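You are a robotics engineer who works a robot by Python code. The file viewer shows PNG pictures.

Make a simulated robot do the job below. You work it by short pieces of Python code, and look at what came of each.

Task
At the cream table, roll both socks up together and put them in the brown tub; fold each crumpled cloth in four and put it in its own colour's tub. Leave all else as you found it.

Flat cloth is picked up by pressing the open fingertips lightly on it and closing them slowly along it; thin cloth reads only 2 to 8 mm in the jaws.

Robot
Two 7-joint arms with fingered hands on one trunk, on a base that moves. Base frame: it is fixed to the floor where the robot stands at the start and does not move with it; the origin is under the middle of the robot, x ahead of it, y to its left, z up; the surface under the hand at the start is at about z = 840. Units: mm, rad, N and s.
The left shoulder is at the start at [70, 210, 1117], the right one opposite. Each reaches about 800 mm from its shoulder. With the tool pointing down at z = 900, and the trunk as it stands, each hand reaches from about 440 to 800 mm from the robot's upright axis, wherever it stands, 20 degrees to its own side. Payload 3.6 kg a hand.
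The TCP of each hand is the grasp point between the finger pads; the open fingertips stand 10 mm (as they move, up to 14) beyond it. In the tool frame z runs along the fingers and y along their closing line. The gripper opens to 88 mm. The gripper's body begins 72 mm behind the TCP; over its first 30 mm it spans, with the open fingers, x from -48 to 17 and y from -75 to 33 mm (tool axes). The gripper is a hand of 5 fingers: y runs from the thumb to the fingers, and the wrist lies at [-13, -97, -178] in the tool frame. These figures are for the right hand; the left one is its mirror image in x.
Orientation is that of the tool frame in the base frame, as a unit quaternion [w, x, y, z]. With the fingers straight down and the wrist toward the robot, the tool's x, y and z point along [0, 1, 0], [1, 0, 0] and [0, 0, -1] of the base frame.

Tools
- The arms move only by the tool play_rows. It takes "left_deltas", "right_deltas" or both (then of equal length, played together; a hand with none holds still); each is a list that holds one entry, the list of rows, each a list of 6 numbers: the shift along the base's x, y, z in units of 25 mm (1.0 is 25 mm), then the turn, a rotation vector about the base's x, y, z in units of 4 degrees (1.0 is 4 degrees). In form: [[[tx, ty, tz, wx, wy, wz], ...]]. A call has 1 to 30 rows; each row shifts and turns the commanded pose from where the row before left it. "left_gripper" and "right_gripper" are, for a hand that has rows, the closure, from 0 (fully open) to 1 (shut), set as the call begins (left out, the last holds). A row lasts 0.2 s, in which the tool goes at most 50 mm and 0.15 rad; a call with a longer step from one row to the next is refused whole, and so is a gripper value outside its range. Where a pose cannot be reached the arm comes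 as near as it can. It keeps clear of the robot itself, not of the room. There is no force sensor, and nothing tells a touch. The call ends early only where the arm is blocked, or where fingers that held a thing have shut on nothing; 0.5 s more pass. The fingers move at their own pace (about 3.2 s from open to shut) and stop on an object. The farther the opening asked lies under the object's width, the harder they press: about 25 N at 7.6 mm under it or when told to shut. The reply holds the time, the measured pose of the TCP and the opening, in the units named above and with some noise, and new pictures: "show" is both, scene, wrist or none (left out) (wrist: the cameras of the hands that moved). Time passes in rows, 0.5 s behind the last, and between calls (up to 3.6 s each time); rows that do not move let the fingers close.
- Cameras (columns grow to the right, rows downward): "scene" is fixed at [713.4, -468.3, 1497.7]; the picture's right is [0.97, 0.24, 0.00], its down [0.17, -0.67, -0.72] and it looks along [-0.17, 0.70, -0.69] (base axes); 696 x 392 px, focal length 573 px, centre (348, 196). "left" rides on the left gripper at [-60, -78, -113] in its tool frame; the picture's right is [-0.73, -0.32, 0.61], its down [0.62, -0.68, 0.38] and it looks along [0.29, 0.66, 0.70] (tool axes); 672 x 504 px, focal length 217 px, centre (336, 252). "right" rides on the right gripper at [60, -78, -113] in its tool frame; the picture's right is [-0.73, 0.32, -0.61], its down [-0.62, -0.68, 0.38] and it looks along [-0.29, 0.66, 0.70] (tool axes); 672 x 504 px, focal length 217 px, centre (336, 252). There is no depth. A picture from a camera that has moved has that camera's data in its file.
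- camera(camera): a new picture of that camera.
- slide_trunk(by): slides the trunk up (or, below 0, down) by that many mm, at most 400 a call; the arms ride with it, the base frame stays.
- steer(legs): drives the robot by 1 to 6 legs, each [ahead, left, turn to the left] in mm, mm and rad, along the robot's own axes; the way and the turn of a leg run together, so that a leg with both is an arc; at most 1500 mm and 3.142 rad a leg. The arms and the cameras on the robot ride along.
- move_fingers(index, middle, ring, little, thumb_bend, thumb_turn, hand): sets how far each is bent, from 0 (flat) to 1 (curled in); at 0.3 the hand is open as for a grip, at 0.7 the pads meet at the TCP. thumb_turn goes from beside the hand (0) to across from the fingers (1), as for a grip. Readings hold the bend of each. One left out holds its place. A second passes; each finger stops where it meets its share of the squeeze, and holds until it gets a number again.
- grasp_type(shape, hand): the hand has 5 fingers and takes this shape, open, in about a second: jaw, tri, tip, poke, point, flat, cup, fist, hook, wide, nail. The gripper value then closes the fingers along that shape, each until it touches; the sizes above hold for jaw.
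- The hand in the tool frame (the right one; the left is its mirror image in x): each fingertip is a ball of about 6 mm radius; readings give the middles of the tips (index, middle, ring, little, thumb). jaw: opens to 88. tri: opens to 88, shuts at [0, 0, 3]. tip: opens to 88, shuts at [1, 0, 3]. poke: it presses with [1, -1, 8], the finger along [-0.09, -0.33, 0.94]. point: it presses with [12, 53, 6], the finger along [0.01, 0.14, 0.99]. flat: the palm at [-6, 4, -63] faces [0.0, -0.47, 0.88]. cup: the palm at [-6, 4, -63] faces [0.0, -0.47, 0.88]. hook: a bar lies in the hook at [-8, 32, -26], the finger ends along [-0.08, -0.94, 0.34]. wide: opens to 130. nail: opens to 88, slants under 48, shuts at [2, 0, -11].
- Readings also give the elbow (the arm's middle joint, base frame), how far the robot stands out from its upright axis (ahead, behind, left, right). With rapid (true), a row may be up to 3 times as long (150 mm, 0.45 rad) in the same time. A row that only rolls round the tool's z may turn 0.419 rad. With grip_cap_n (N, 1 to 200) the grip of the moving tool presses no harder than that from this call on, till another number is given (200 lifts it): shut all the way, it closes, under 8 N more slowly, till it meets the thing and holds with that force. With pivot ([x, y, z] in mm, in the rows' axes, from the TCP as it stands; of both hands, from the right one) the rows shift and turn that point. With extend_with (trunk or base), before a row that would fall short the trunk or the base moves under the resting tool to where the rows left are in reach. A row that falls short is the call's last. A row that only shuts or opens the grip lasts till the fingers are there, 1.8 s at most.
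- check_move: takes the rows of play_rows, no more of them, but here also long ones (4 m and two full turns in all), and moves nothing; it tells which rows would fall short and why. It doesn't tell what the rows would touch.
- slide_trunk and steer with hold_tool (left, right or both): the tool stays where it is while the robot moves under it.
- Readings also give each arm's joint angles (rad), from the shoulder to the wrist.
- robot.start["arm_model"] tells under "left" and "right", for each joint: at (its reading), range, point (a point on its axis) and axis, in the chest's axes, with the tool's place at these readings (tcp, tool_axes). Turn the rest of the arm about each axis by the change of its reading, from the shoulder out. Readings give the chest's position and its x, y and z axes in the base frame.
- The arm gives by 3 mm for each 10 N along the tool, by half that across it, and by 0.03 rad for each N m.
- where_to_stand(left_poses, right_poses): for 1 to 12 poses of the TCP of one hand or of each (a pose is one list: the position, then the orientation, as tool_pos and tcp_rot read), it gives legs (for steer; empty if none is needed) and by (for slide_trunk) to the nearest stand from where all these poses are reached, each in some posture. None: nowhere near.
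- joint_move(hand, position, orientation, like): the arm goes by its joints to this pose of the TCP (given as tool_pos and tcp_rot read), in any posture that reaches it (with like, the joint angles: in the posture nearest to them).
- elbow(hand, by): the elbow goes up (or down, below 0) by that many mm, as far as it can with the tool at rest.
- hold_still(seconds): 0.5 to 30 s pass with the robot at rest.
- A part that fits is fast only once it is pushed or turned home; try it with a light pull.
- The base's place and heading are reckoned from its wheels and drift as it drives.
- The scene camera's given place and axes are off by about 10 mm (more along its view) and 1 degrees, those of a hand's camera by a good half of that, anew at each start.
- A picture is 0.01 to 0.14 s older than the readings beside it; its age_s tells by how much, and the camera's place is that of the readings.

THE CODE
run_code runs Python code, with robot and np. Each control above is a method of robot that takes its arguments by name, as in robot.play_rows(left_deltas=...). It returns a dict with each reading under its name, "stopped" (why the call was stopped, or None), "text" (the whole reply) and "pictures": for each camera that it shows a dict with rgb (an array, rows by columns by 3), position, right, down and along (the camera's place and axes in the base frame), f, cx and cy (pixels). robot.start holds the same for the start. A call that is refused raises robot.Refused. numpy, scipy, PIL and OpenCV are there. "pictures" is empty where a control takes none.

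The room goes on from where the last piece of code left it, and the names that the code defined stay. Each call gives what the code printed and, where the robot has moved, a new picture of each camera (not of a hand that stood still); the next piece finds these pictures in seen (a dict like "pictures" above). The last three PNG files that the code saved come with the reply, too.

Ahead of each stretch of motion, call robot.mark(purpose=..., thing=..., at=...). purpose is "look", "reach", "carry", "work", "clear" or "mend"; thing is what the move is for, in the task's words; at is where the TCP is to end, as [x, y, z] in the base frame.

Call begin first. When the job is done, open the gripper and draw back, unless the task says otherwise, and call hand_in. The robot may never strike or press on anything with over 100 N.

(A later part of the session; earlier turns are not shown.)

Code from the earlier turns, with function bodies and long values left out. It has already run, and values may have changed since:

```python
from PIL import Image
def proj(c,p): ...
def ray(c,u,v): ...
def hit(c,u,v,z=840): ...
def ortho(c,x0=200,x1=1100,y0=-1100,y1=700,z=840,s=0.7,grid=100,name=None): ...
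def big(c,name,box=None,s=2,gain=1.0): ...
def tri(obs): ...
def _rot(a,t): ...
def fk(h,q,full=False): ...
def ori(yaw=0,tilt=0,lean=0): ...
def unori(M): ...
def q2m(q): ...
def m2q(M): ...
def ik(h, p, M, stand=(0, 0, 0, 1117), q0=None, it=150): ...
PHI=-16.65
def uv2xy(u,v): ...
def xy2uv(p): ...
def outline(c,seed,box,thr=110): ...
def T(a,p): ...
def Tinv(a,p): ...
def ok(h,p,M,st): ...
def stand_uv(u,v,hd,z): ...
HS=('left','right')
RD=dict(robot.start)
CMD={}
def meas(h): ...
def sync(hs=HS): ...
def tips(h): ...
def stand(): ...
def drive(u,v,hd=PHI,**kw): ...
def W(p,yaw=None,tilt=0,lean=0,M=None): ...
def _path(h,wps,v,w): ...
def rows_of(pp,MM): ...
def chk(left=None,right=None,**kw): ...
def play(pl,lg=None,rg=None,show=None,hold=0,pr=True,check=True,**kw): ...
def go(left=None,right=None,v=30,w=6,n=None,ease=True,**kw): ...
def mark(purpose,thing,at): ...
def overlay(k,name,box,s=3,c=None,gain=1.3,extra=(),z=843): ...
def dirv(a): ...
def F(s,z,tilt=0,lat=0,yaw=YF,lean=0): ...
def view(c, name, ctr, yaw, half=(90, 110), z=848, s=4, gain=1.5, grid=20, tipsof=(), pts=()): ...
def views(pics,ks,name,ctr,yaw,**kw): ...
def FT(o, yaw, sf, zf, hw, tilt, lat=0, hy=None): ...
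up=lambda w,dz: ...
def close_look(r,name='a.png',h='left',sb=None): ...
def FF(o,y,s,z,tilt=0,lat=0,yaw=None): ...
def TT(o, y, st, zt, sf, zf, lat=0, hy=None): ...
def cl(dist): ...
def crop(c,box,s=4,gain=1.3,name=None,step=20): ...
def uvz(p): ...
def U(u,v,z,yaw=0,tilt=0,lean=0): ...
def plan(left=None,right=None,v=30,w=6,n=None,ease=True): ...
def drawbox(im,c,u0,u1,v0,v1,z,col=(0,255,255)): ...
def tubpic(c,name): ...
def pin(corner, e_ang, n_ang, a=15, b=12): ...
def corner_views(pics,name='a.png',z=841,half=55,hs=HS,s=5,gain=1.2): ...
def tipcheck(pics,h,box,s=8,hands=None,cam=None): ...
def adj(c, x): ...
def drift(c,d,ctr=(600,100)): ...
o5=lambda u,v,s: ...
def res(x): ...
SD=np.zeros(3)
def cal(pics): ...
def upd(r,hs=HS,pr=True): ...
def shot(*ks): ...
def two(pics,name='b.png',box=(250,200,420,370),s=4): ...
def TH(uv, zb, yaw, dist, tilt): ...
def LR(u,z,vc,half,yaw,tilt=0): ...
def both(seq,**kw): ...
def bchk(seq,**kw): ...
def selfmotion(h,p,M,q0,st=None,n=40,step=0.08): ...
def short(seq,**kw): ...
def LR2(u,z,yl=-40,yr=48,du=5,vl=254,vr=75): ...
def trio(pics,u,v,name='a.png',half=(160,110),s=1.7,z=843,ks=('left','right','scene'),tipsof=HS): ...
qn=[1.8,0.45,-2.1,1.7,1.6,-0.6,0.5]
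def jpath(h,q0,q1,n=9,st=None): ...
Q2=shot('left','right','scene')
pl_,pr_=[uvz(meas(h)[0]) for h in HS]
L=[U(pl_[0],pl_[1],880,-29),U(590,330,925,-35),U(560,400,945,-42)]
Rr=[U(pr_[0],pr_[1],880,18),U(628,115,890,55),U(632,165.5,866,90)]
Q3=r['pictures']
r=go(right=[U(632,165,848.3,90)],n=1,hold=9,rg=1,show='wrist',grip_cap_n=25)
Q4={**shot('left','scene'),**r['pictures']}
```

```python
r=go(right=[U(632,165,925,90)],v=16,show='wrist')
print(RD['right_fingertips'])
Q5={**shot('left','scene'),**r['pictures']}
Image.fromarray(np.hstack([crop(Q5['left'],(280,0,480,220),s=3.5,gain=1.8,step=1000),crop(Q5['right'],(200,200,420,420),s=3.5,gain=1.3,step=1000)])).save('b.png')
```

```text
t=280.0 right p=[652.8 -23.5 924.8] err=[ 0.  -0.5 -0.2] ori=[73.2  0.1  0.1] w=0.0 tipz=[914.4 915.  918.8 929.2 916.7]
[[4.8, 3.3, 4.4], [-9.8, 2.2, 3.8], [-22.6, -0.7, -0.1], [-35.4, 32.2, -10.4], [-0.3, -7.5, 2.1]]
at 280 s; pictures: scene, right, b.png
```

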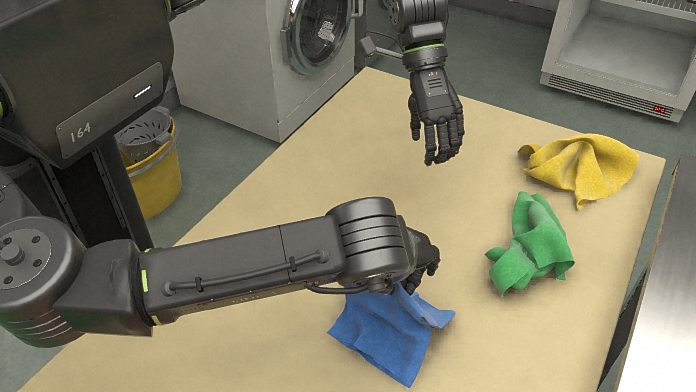

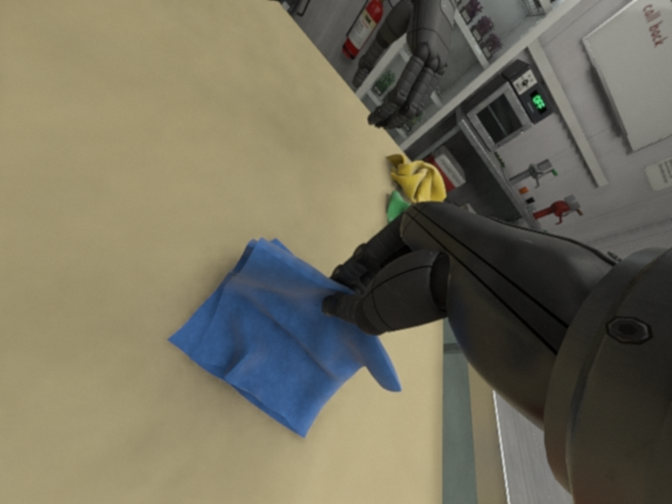

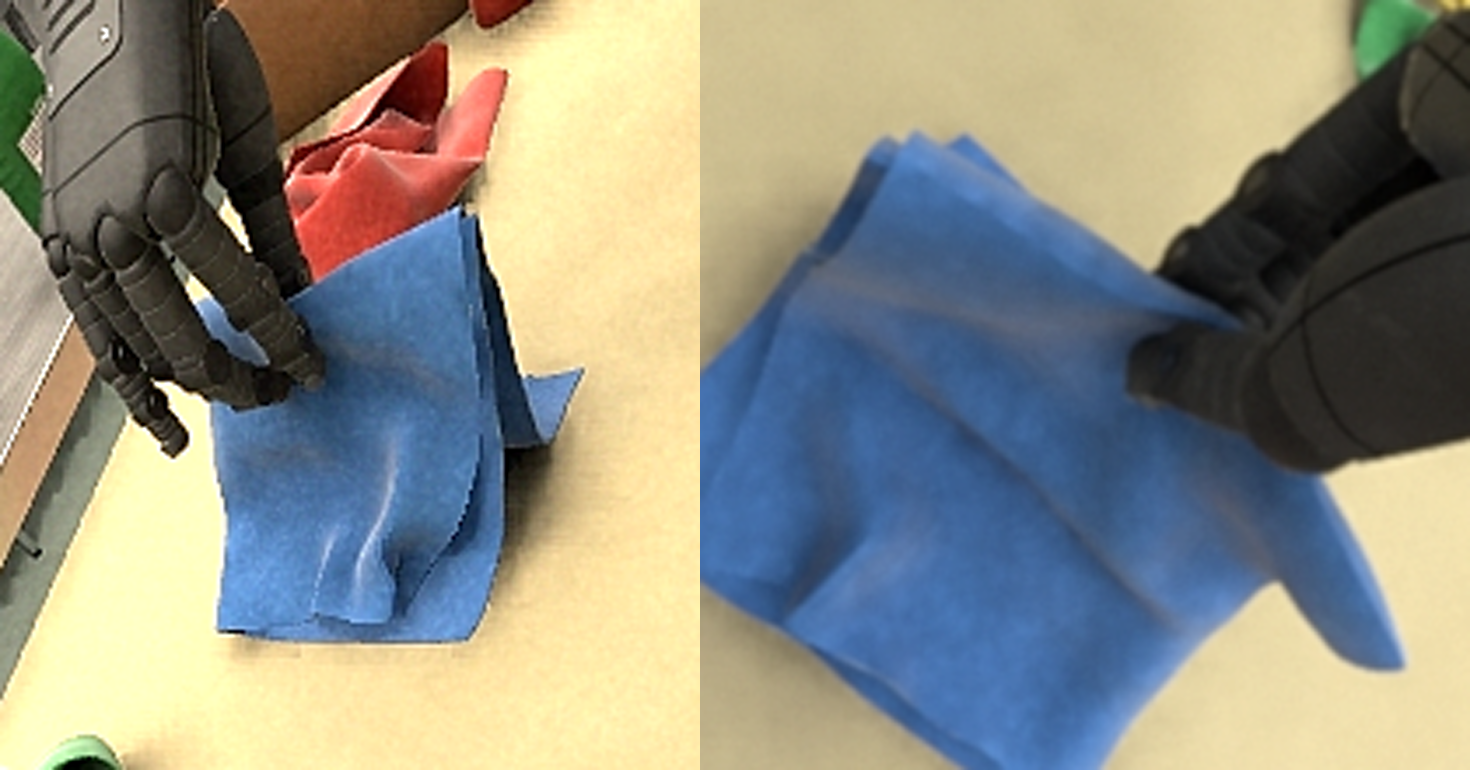

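```python
st2=stand_uv(85,-30,PHI,1117)
for w in [U(660,-498,960,0,0),U(610,-498,910,0,10),U(550,-498,862,0,20),U(550,-498,862,0,30),U(555,-498,950,0,10)]:
    q,e,m,j,el=ik('right',*w,st2,q0=qn);print(uvz(w[0]),q.round(2),round(e,1),round(m,2),j,uvz(el))
Rr=[U(628,160,985,88),U(600,60,1030,60),U(580,-120,1035,20),U(590,-294,1030,0)]
c=chk(right=Rr,v=36)
```

```text
[ 660. -498.  960.] [ 1.58  1.28 -1.51  1.43  1.46 -1.    0.18] 0.0 0.42 6 [ 268. -526. 1120.]
[ 610. -498.  910.] [ 1.18  1.53 -1.32  1.75  1.26 -0.65  0.37] 0.0 0.76 4 [ 193. -546. 1108.]
[ 550. -498.  862.] [ 0.98  1.73 -1.46  1.95  0.41 -0.24  1.19] 0.0 0.56 4 [ 138. -548. 1131.]
[ 550. -498.  862.] [ 1.2   1.74 -1.76  1.96 -0.63 -0.27  2.15] 0.0 0.55 4 [ 128. -547. 1121.]
[ 555. -498.  950.] [ 1.24  1.72 -1.31  1.95  1.33 -0.7   0.36] 0.0 0.57 4 [ 136. -548. 1130.]
20 rows: every row is in reach
right fingertips at the last pose, as now bent (base frame): [[485.0, -447.0, 1026.0], [481.0, -462.0, 1026.0], [473.0, -473.0, 1030.0], [501.0, -494.0, 1040.0], [473.0, -449.0, 1027.0]]
at 280 s; pictures: scene
```

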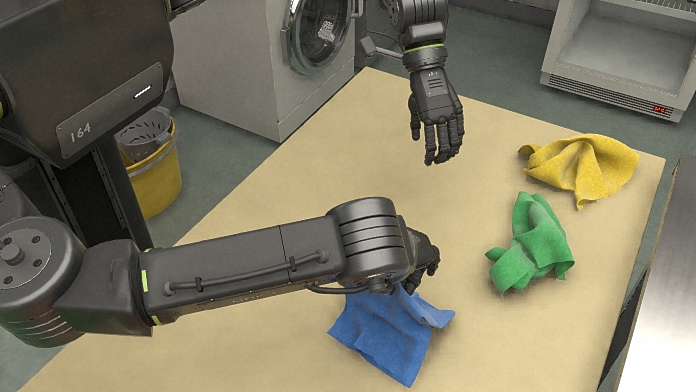

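```python
mark('carry','blue cloth',U(550,-498,862)[0])
r=go(right=Rr,v=36,show='wrist')
print(RD['right_fingertips'],RD['right_joint angles'])
Q6={**shot('left','scene'),**r['pictures']}
Image.fromarray(np.hstack([Q6['left']['rgb'],Q6['right']['rgb']])).save('a.png')
```

```text
t=285.5 right p=[ 481.  -450.6 1030.5] err=[-0.   0.1  0.5] ori=[-16.6   0.2  -0.1] w=0.0 tipz=[1020.8 1021.  1024.7 1035.1 1022.5]
[[5.3, 4.0, 3.7], [-10.1, 2.0, 3.5], [-22.6, -0.7, -0.1], [-35.4, 32.2, -10.4], [0.6, -7.0, 2.0]] [1.693, 1.34, -1.426, 1.511, 1.468, -1.194, 0.182]
at 286 s; pictures: scene, right, a.png
```

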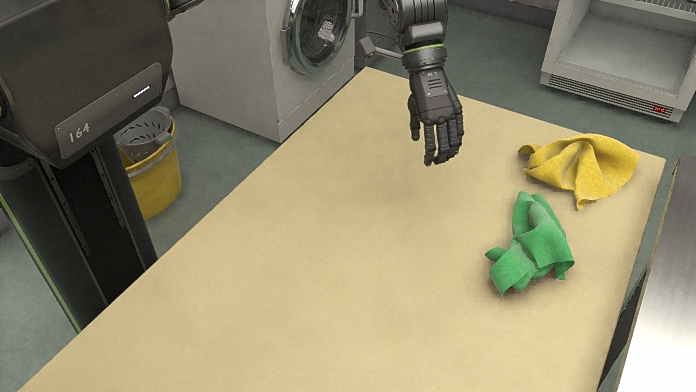

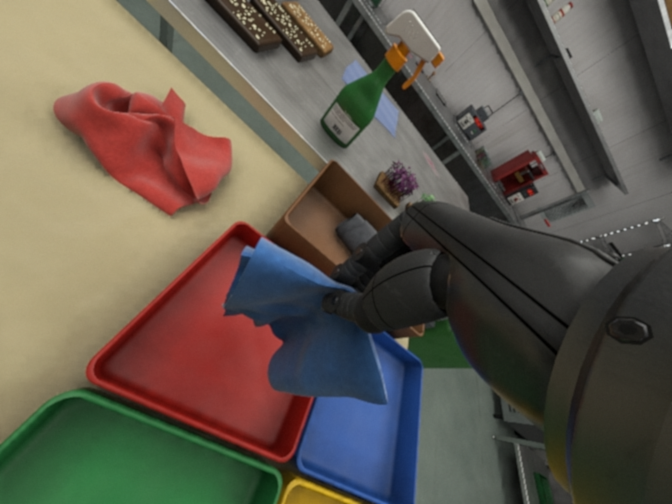

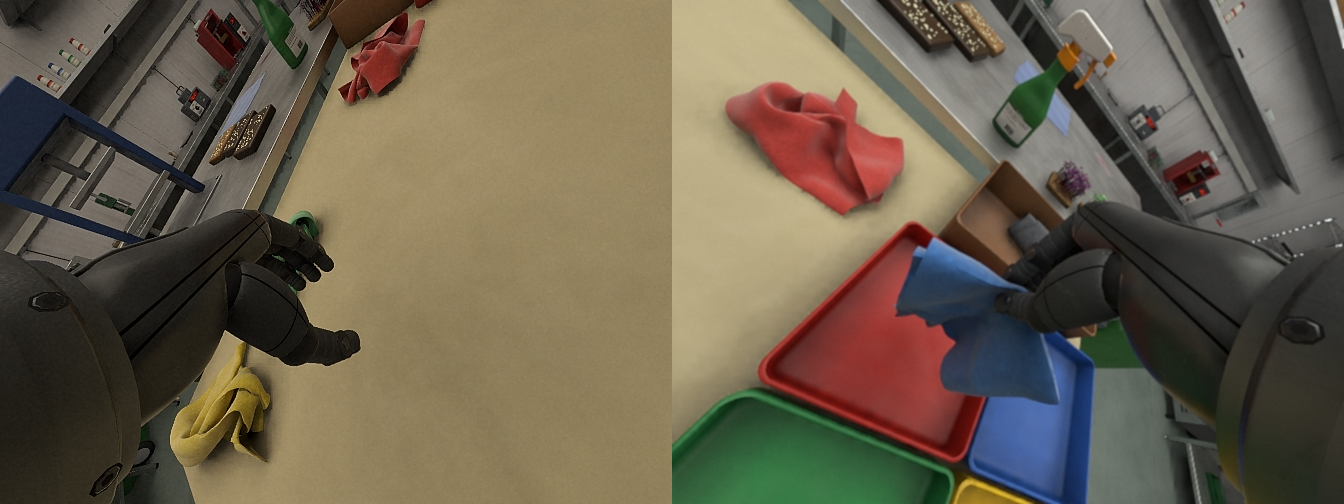

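```python
print(SD)
a=crop(Q6['right'],(200,210,420,430),s=3.5,gain=1.3,step=1000)
r=drive(85,-30)
Q7=shot('left','right','scene')
Image.fromarray(np.hstack([a,crop(Q7['right'],(200,210,420,430),s=3.5,gain=1.3,step=1000)])).save('a.png')
tubpic(Q7['right'],'b.png')
print([uvz(meas(h)[0]) for h in HS],RD['right_fingertips'])
```

```text
[0. 0. 0.]
stand [  70.5  -49.9  -17.  1116.7] [ 81.8 -27.6]
[array([603., 193., 945.]), array([ 631., -501., 1030.])] [[5.3, 4.0, 3.7], [-10.1, 2.0, 3.5], [-22.6, -0.7, -0.1], [-35.4, 32.2, -10.4], [0.6, -7.0, 2.0]]
at 288 s; pictures: scene, right, left, a.png, b.png
```

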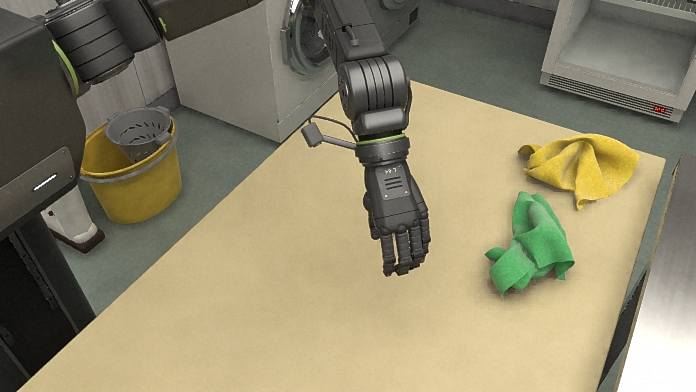

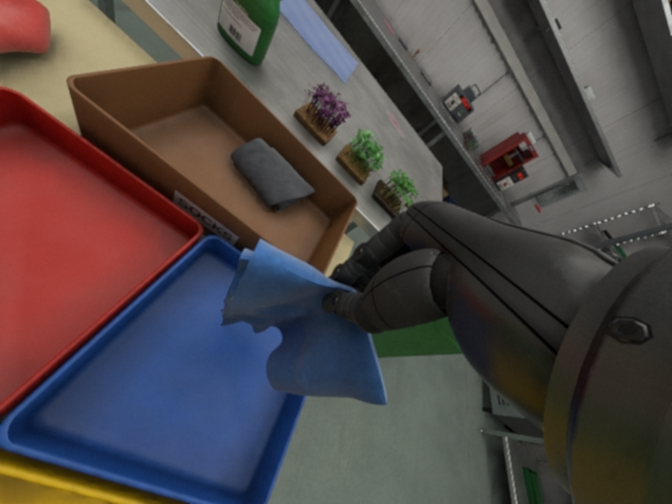

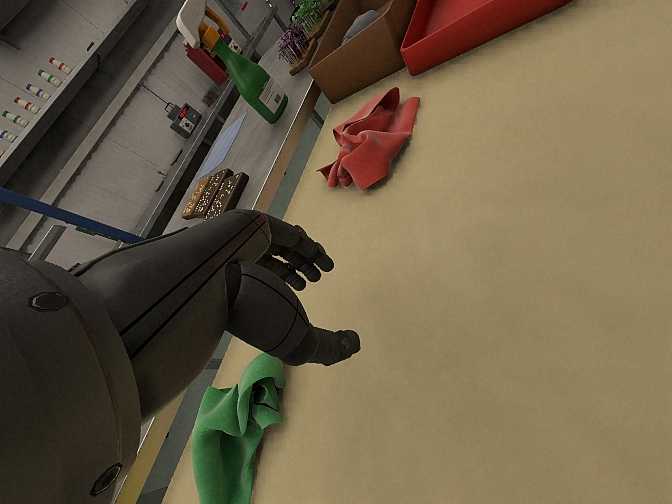

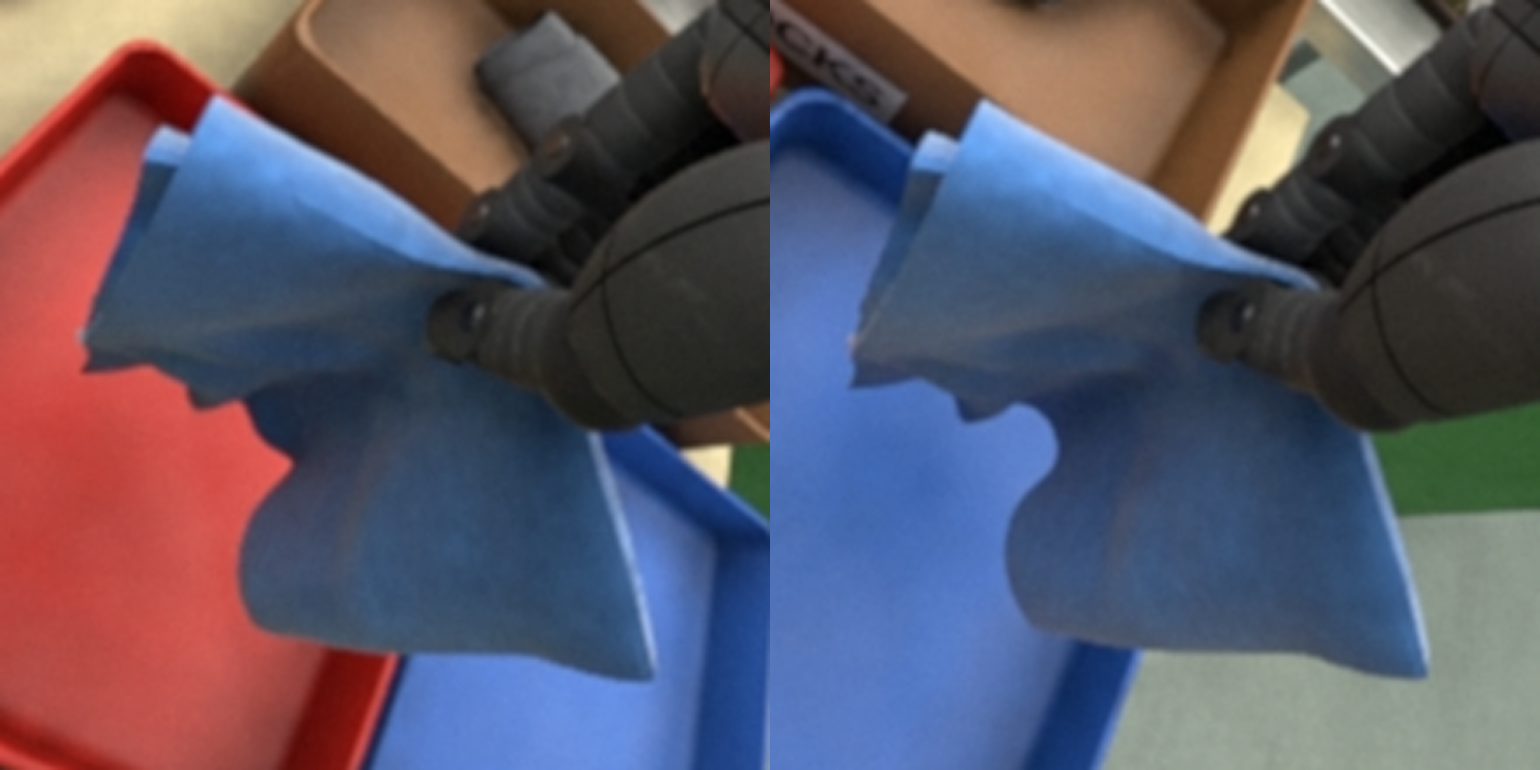

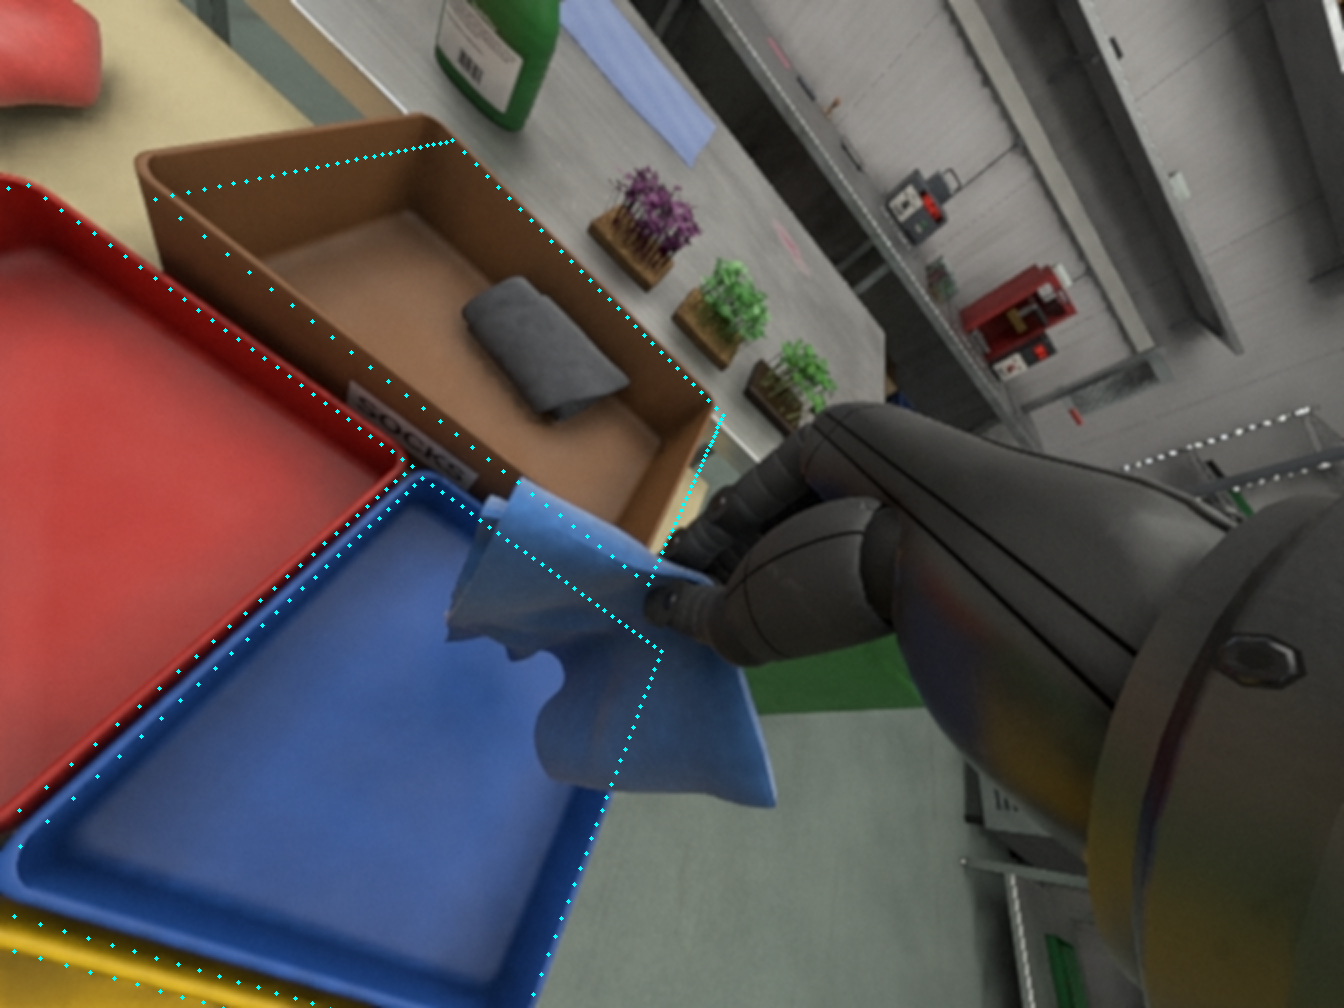

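```python
c=Q7['right'];g=meas('right')[0]+[0,0,-3]
def onray(c,px,g,L):
    d=ray(c,*px);d=d/np.linalg.norm(d);o=np.array(c['position'])-g;b=o@d;D=b*b-(o@o-L*L)
    if D<0: return [uvz(c['position']-b*d),'dist',np.linalg.norm(o-b*d).round()]
    return [uvz(c['position']+t*d) for t in (-b-np.sqrt(D),-b+np.sqrt(D))]
print(uvz(g))
for nm,px,L in [('foldL',(260,240),64),('botL',(223,320),122),('closed',(386,403),74),('lobe',(268,370),112),('lobe2',(275,390),122),('dent',(282,335),108)]: print(nm,onray(c,px,g,L))
for px in [(210,238),(2,432),(262,510),(305,400)]: print(uvz(hit(c,*px,884)))
for px in [(210,252),(30,425),(245,490)]: print(uvz(hit(c,*px,843)))
```

```text
[ 631. -501. 1028.]
foldL [array([ 616., -442., 1046.]), array([ 643., -442., 1005.])]
botL [array([ 562., -443., 1110.]), array([ 610., -465.,  913.])]
closed [array([ 575., -513., 1075.]), array([ 589., -562., 1031.])]
lobe [array([ 561., -455., 1102.]), array([ 591., -523.,  925.])]
lobe2 [array([ 558., -452., 1112.]), array([ 581., -538.,  923.])]
dent [array([ 567., -454., 1101.]), array([ 625., -520.,  921.])]
[ 683. -401.  884.]
[ 502. -403.  884.]
[ 505. -593.  884.]
[ 591. -595.  884.]
[ 688. -407.  843.]
[ 501. -407.  843.]
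[ 506. -591.  843.]
at 288 s; pictures: none, as the robot has not moved
```

```python
r=go(right=[U(650,-499,985,0,0),U(648,-499,962,0,0),U(622,-499,932,0,3),U(596,-499,902,0,6)],v=20,show='wrist')
print(RD['right_joint angles'],RD['right_fingertips'])
crop(r['pictures']['right'],(130,130,450,450),s=3,gain=1.4,name='a.png',step=1000);
```

```text
t=292.0 right p=[ 428.  -649.   901.9] err=[-0.  -0.2 -0.1] ori=[-16.7   6.   -0. ] w=0.0 tipz=[892.6 892.6 895.9 909.6 893.2]
[1.388, 1.536, -1.529, 1.754, 1.306, -0.705, 0.34] [[5.3, 4.0, 3.7], [-10.1, 2.0, 3.5], [-22.6, -0.7, -0.1], [-35.4, 32.2, -10.4], [0.6, -7.0, 2.0]]
at 292 s; pictures: scene, right, a.png
```

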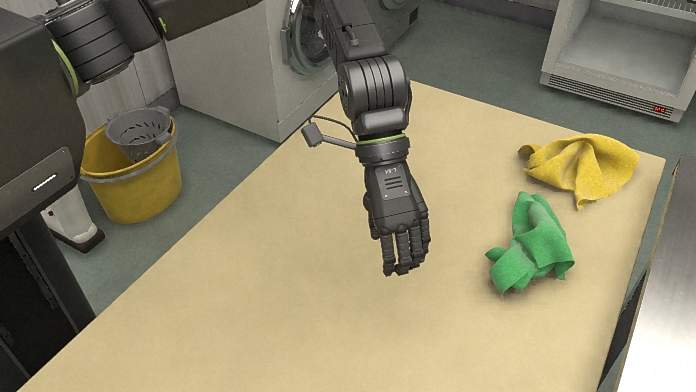

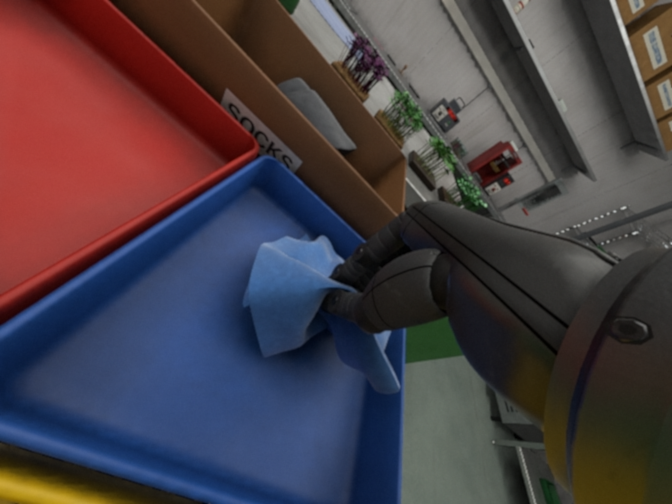

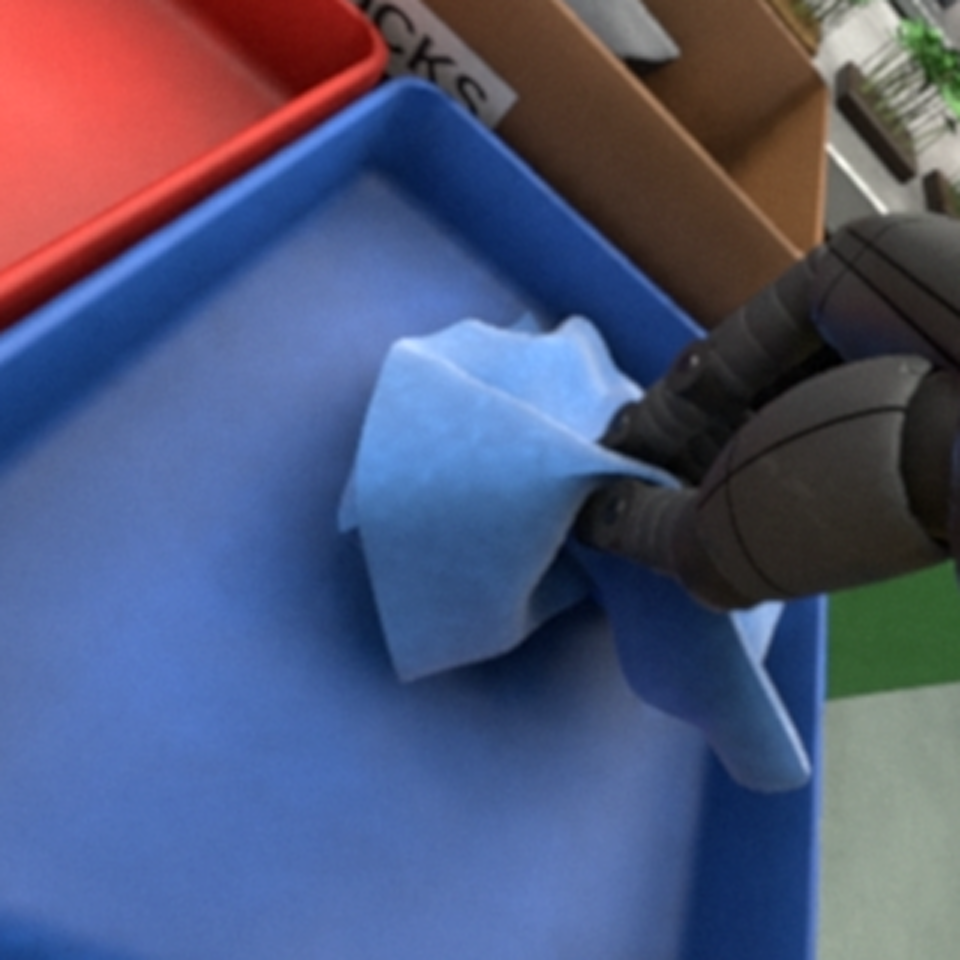

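```python
Q8=r['pictures'];c=Q8['right'];g=meas('right')[0]+[0,0,-3];print(uvz(g))
for nm,px in [('corner',(265,356)),('k2',(305,341)),('k3',(325,329)),('tip2',(244,306)),('far',(306,235)),('farR',(390,332))]: print(nm,uvz(hit(c,*px,845)),np.linalg.norm(hit(c,*px,845)-g).round())
for nm,px,L in [('foldL',(265,244),64),('closed',(398,390),74),('bulge',(287,237),80)]: print(nm,onray(c,px,g,L))
Q8.update(shot('right'))
im=Q8['right']['rgb'].astype(float)/2+c['rgb']/2
crop(dict(rgb=im),(225,215,415,405),s=6,gain=1.6,name='a.png',step=20);
```

```text
[ 596. -499.  899.]
corner [ 559. -494.  845.] 65.0
k2 [ 584. -519.  845.] 59.0
k3 [ 604. -533.  845.] 64.0
tip2 [ 581. -462.  845.] 67.0
far [ 682. -473.  845.] 105.0
farR [ 650. -619.  845.] 142.0
foldL [array([ 576., -442.,  921.]), array([ 616., -445.,  872.])]
closed [array([ 540., -511.,  946.]), array([ 564., -566.,  902.])]
bulge [array([ 562., -445.,  948.]), array([ 650., -457.,  857.])]
at 292 s; pictures: a.png
```

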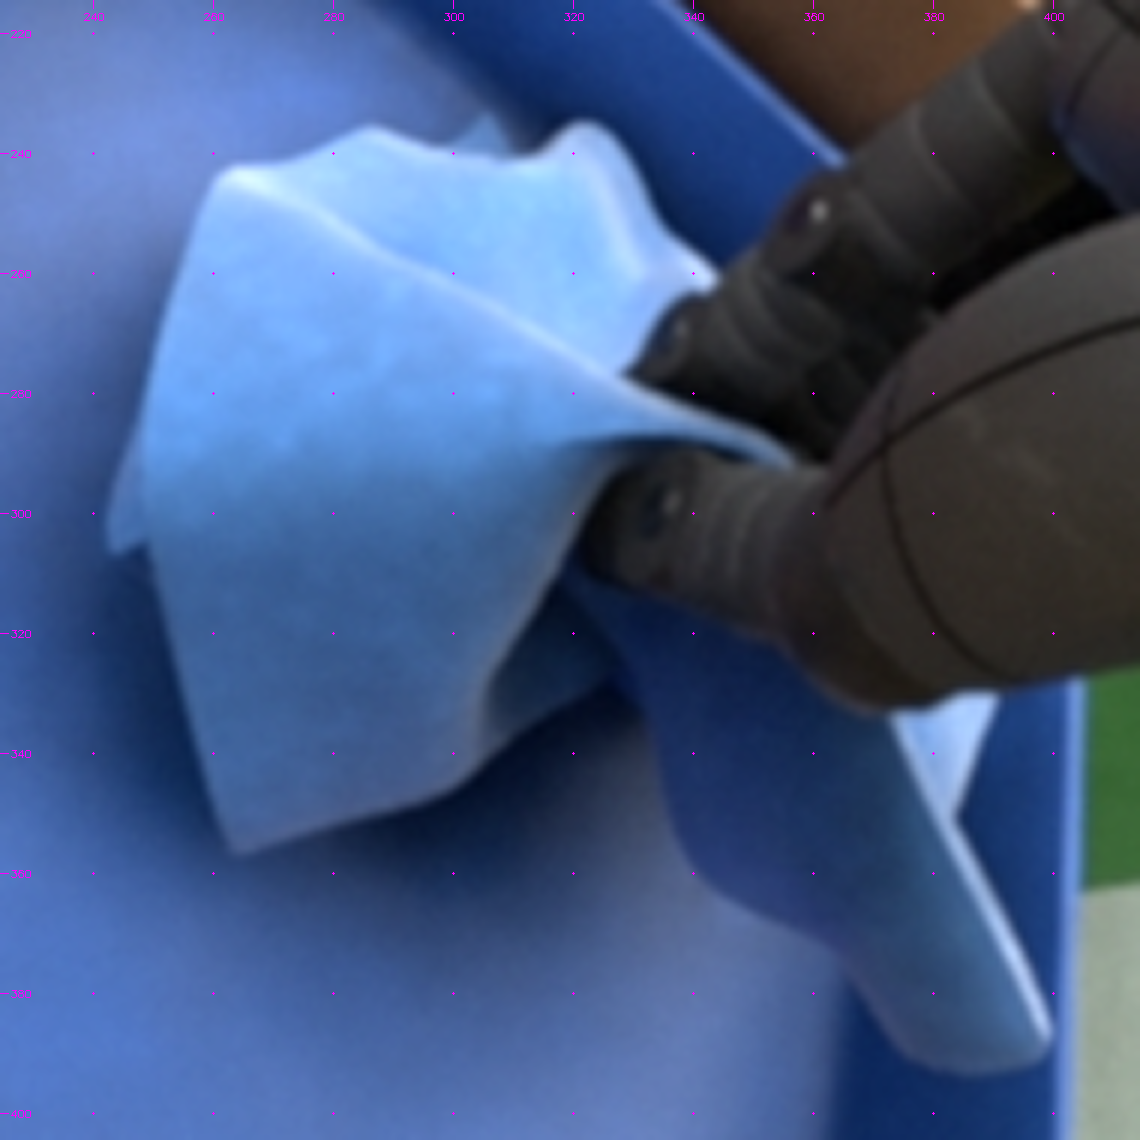

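```python
mark('mend','blue cloth',U(622,-499,863)[0])
seq=[U(585,-499,960,0,5),U(530,-499,1008,0,5),U(455,-499,1000,0,8),U(462,-499,960,0,8),U(515,-499,925,0,4),U(565,-499,900,0,-2)]
c=chk(right=seq+[U(622,-499,863,0,-10)],v=24)
```

```text
20 rows: every row is in reach
right fingertips at the last pose, as now bent (base frame): [[457.0, -653.0, 858.0], [451.0, -667.0, 860.0], [445.0, -679.0, 863.0], [475.0, -700.0, 867.0], [446.0, -654.0, 862.0]]
at 292 s; pictures: scene
```

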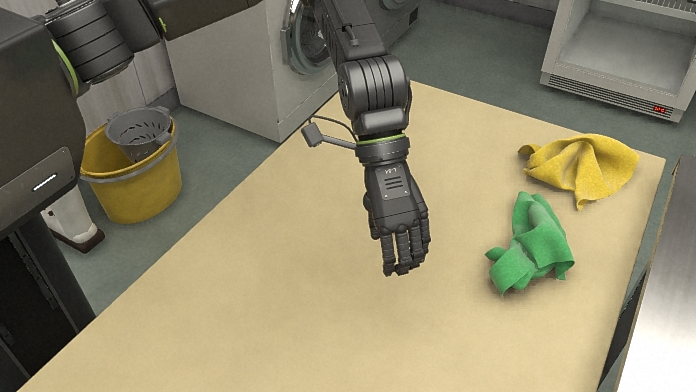

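```python
seq=[U(585,-499,960,0,5),U(530,-499,1008,0,5),U(452,-499,1002,0,8),U(460,-499,968,0,8),U(515,-499,928,0,4),U(560,-499,900,0,-2)]
r=go(right=seq,v=24,show='wrist')
print(RD['right_joint angles'],RD['right_fingertips'])
crop(r['pictures']['right'],(130,180,450,500),s=3,gain=1.4,name='a.png',step=20);
```

```text
t=295.9 right p=[ 393.4 -638.9  899.6] err=[-0.1 -0.4 -0.4] ori=[-16.7  -2.2   0.2] w=0.0 tipz=[889.8 890.  893.7 902.7 891.9]
[1.47, 1.578, -1.571, 1.798, 1.389, -0.878, 0.284] [[5.3, 4.0, 3.7], [-10.1, 2.0, 3.5], [-22.6, -0.7, -0.1], [-35.4, 32.2, -10.4], [0.6, -7.0, 2.0]]
at 296 s; pictures: scene, right, a.png
```

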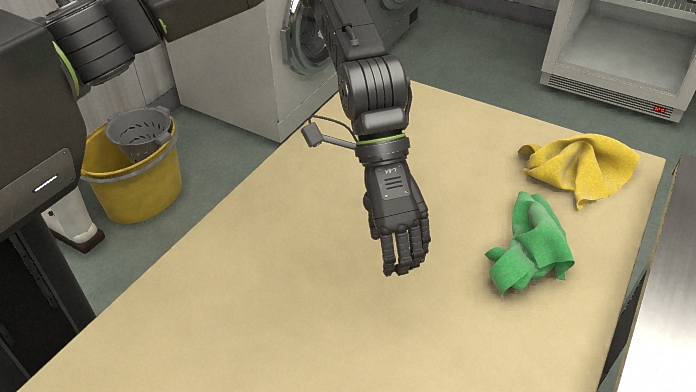

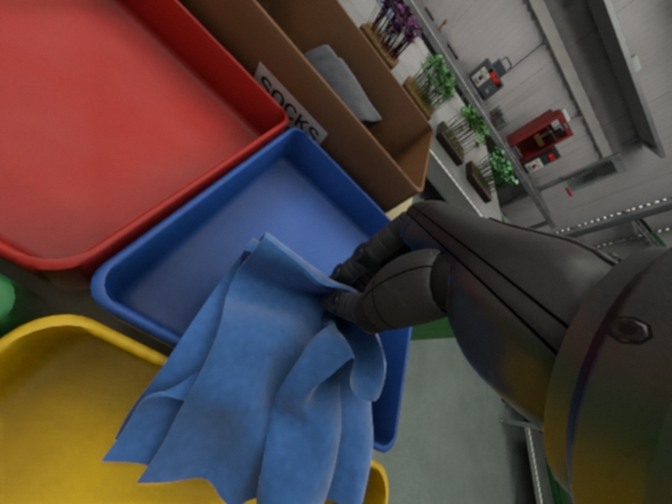

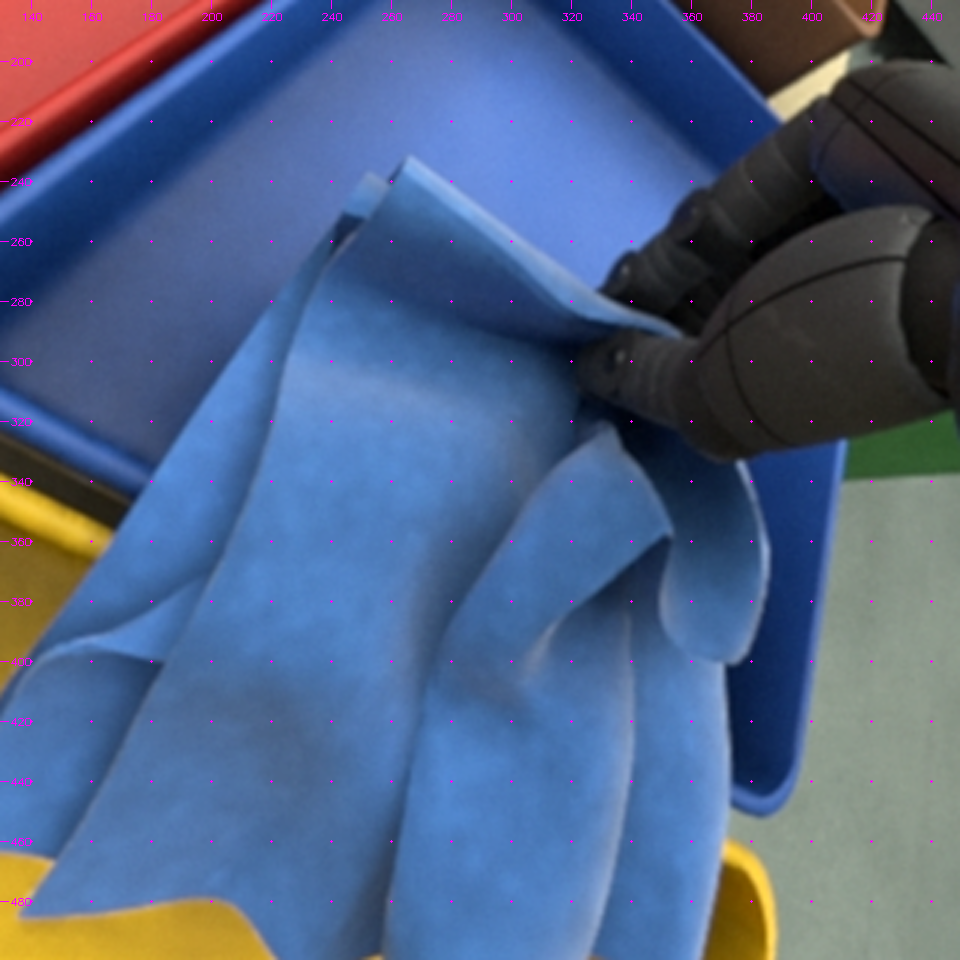

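```python
Q9=r['pictures'];c=Q9['right'];g=meas('right')[0]+[0,0,-3]
view(c,'a.png',uv2xy(530,-499),PHI,half=(110,110),z=888,s=4,gain=1.4,tipsof=['right'])
print(onray(c,(375,400),g,65),onray(c,(375,400),g,55))
c_=chk(right=[U(585,-499,885,8,-28),U(614,-499,866,5,-22)],v=14,w=5)
```

```text
[array([ 509., -522.,  930.]), array([ 515., -545.,  907.])] [array([ 512., -534.,  919.]), 'dist', np.float64(63.0)]
10 rows: every row is in reach
right fingertips at the last pose, as now bent (base frame): [[448.0, -650.0, 861.0], [444.0, -665.0, 862.0], [439.0, -677.0, 866.0], [471.0, -696.0, 863.0], [438.0, -652.0, 867.0]]
at 296 s; pictures: scene, a.png
```

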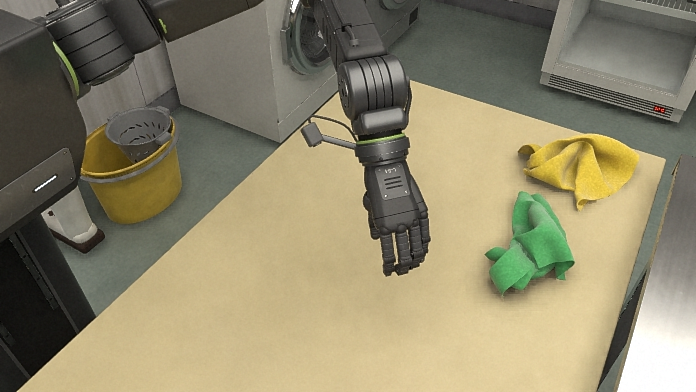

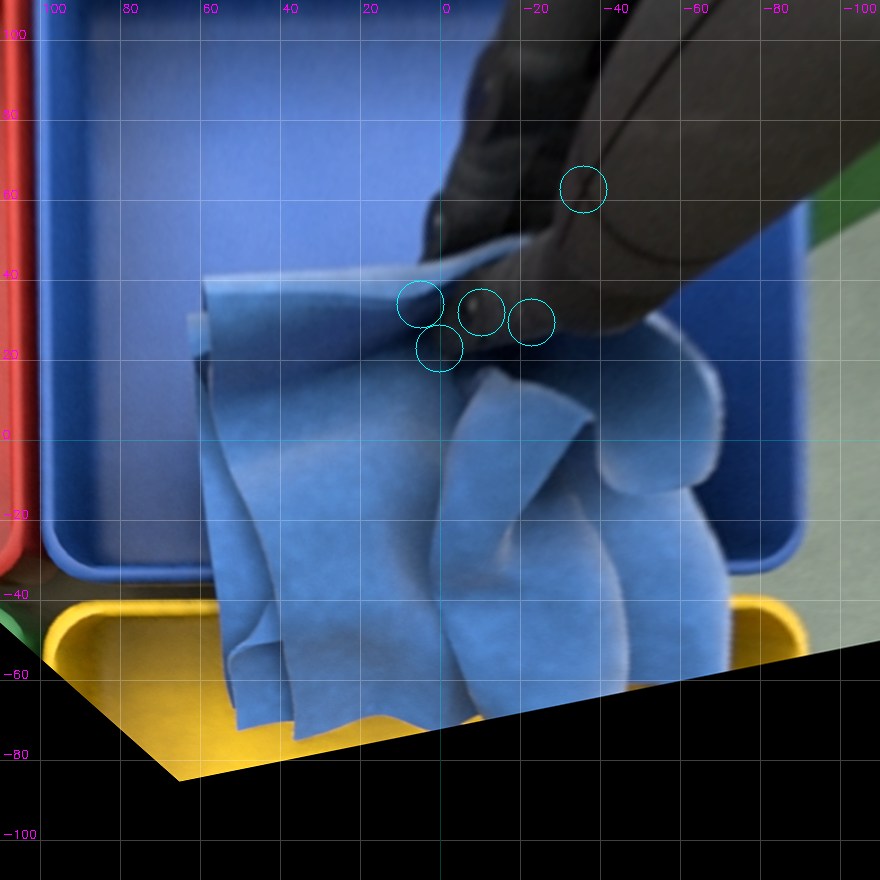

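```python
mark('carry','blue cloth',U(614,-499,866)[0])
r=go(right=[U(578,-499,888,10,-31)],v=14,w=6,show='wrist')
print(RD['right_joint angles'],RD['right_fingertips'])
c=r['pictures']['right'];view(c,'a.png',uv2xy(550,-499),PHI,half=(110,110),z=880,s=4,gain=1.4,tipsof=['right']);
```

```text
t=298.1 right p=[ 411.  -643.5  888.2] err=[0.2 0.2 0.2] ori=[ -6.7 -30.8  -0.1] w=0.0 tipz=[877.2 878.2 882.7 874.7 883.3]
[1.564, 1.187, -1.642, 1.306, 1.593, -1.386, -0.063] [[6.3, 3.5, 3.7], [-10.1, 2.0, 3.5], [-22.6, -0.7, -0.1], [-35.4, 32.2, -10.4], [1.1, -5.6, 2.0]]
at 298 s; pictures: scene, right, a.png
```

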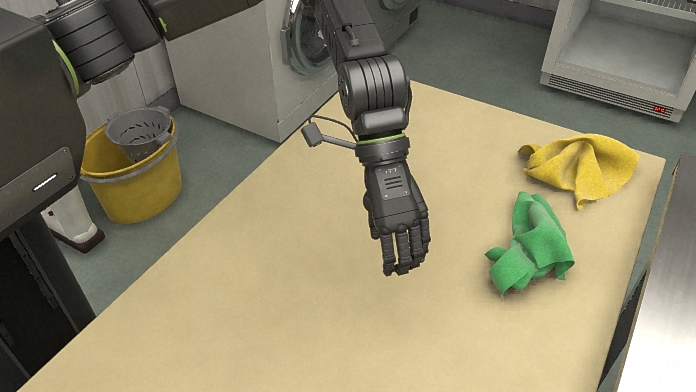

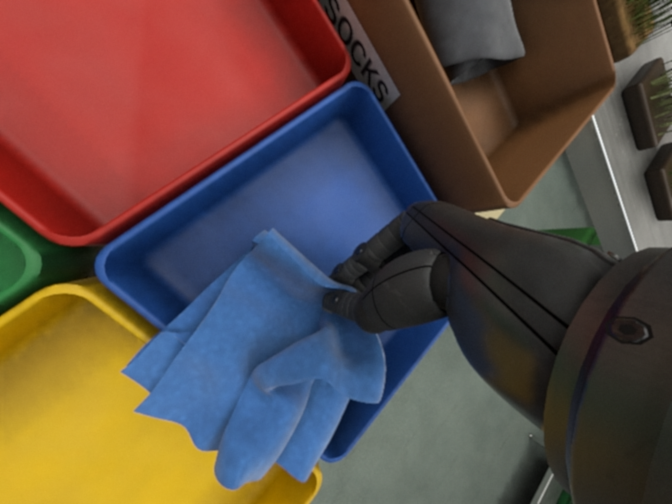

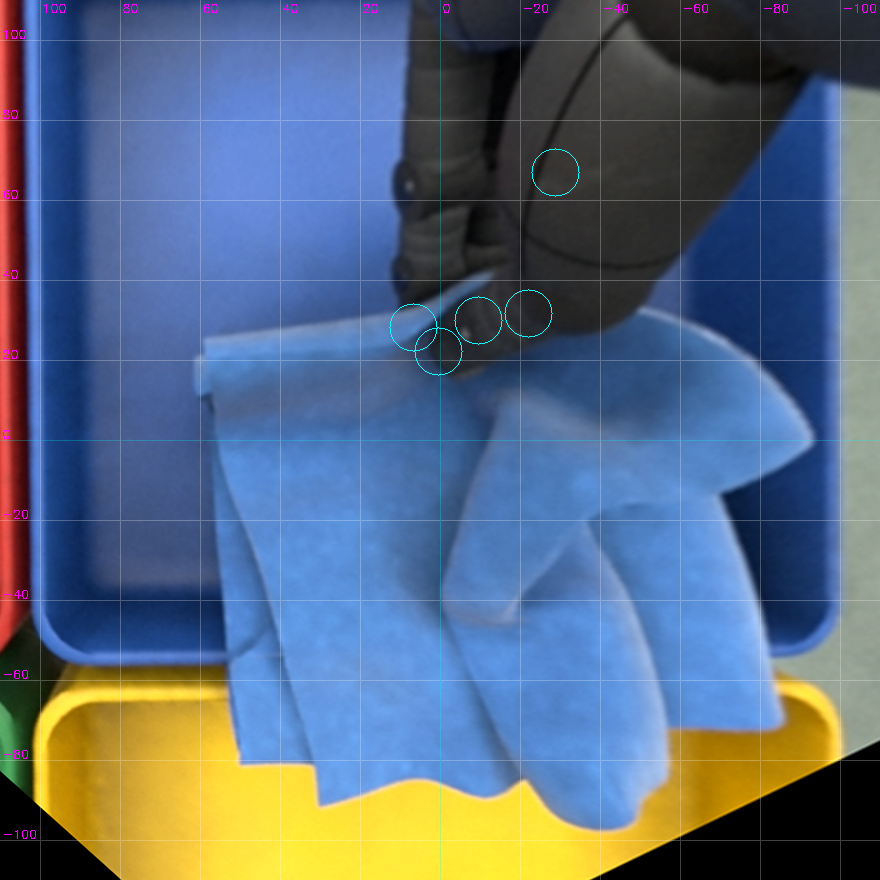

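```python
r=go(right=[U(606,-495,874,7,-22),U(629,-493,864,4,-12)],v=14,w=6,show='wrist')
c=r['pictures']['right'];a=view(c,None,uv2xy(590,-499),PHI,half=(110,110),z=850,s=3.5,gain=1.4,tipsof=['right'])
Image.fromarray(a).save('a.png')
```

```text
t=299.8 right p=[ 460.9 -652.6  864.5] err=[-0.5 -0.   0.5] ori=[-12.4 -12.2   0.1] w=0.0 tipz=[854.2 854.6 858.7 861.8 857.7]
at 300 s; pictures: scene, right, a.png
```

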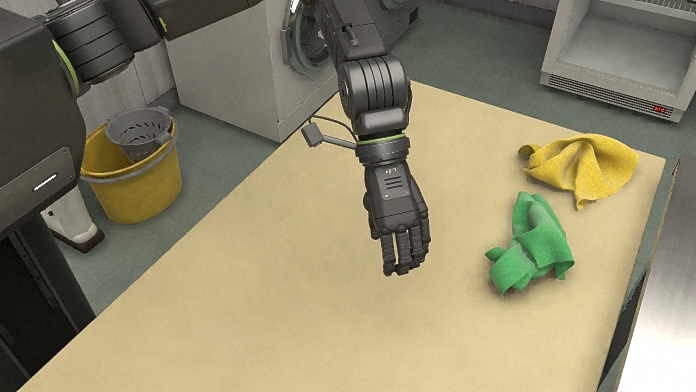

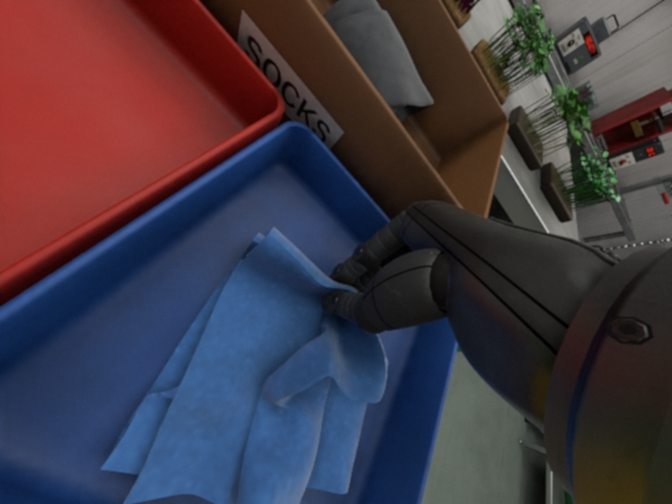

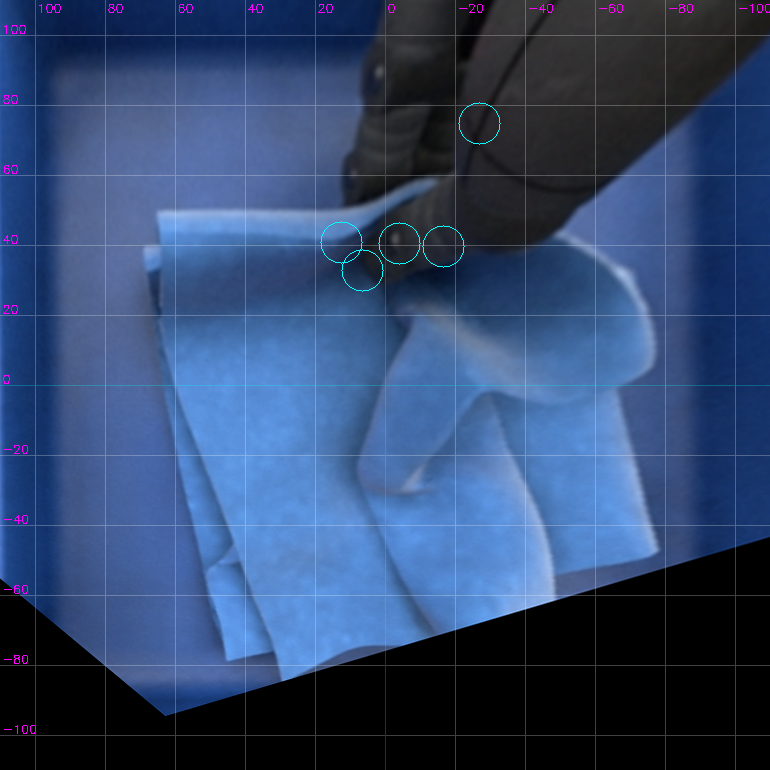

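```python
mark('clear','blue cloth',U(600,-493,940)[0])
r=go(right=[U(628,-493,868,4,-10)],n=6,ease=False,rg=cl(52),show='wrist')
c=r['pictures']['right'];a=view(c,None,uv2xy(590,-499),PHI,half=(110,110),z=850,s=3.5,gain=1.4,tipsof=['right'])
r=go(right=[U(626,-493,900,3,-6),U(600,-500,935,0,0)],v=24,show='wrist')
Q10=r['pictures'];c=Q10['right'];b=view(c,None,uv2xy(590,-499),PHI,half=(110,110),z=850,s=3.5,gain=1.4,tipsof=['right'])
Image.fromarray(np.hstack([a,b])).save('a.png')
```

```text
t=301.2 right p=[ 460.3 -653.1  868.5] err=[-0.1 -0.8  0.5] ori=[-12.5 -10.3   0.2] w=40.1 tipz=[854.9 854.3 858.2 867.3 865.8]
t=302.7 right p=[ 431.3 -651.   935.8] err=[-0.3 -0.   0.8] ori=[-16.6   0.1  -0.1] w=40.1 tipz=[926.8 926.3 930.2 940.  928.3]
at 303 s; pictures: scene, right, a.png
```

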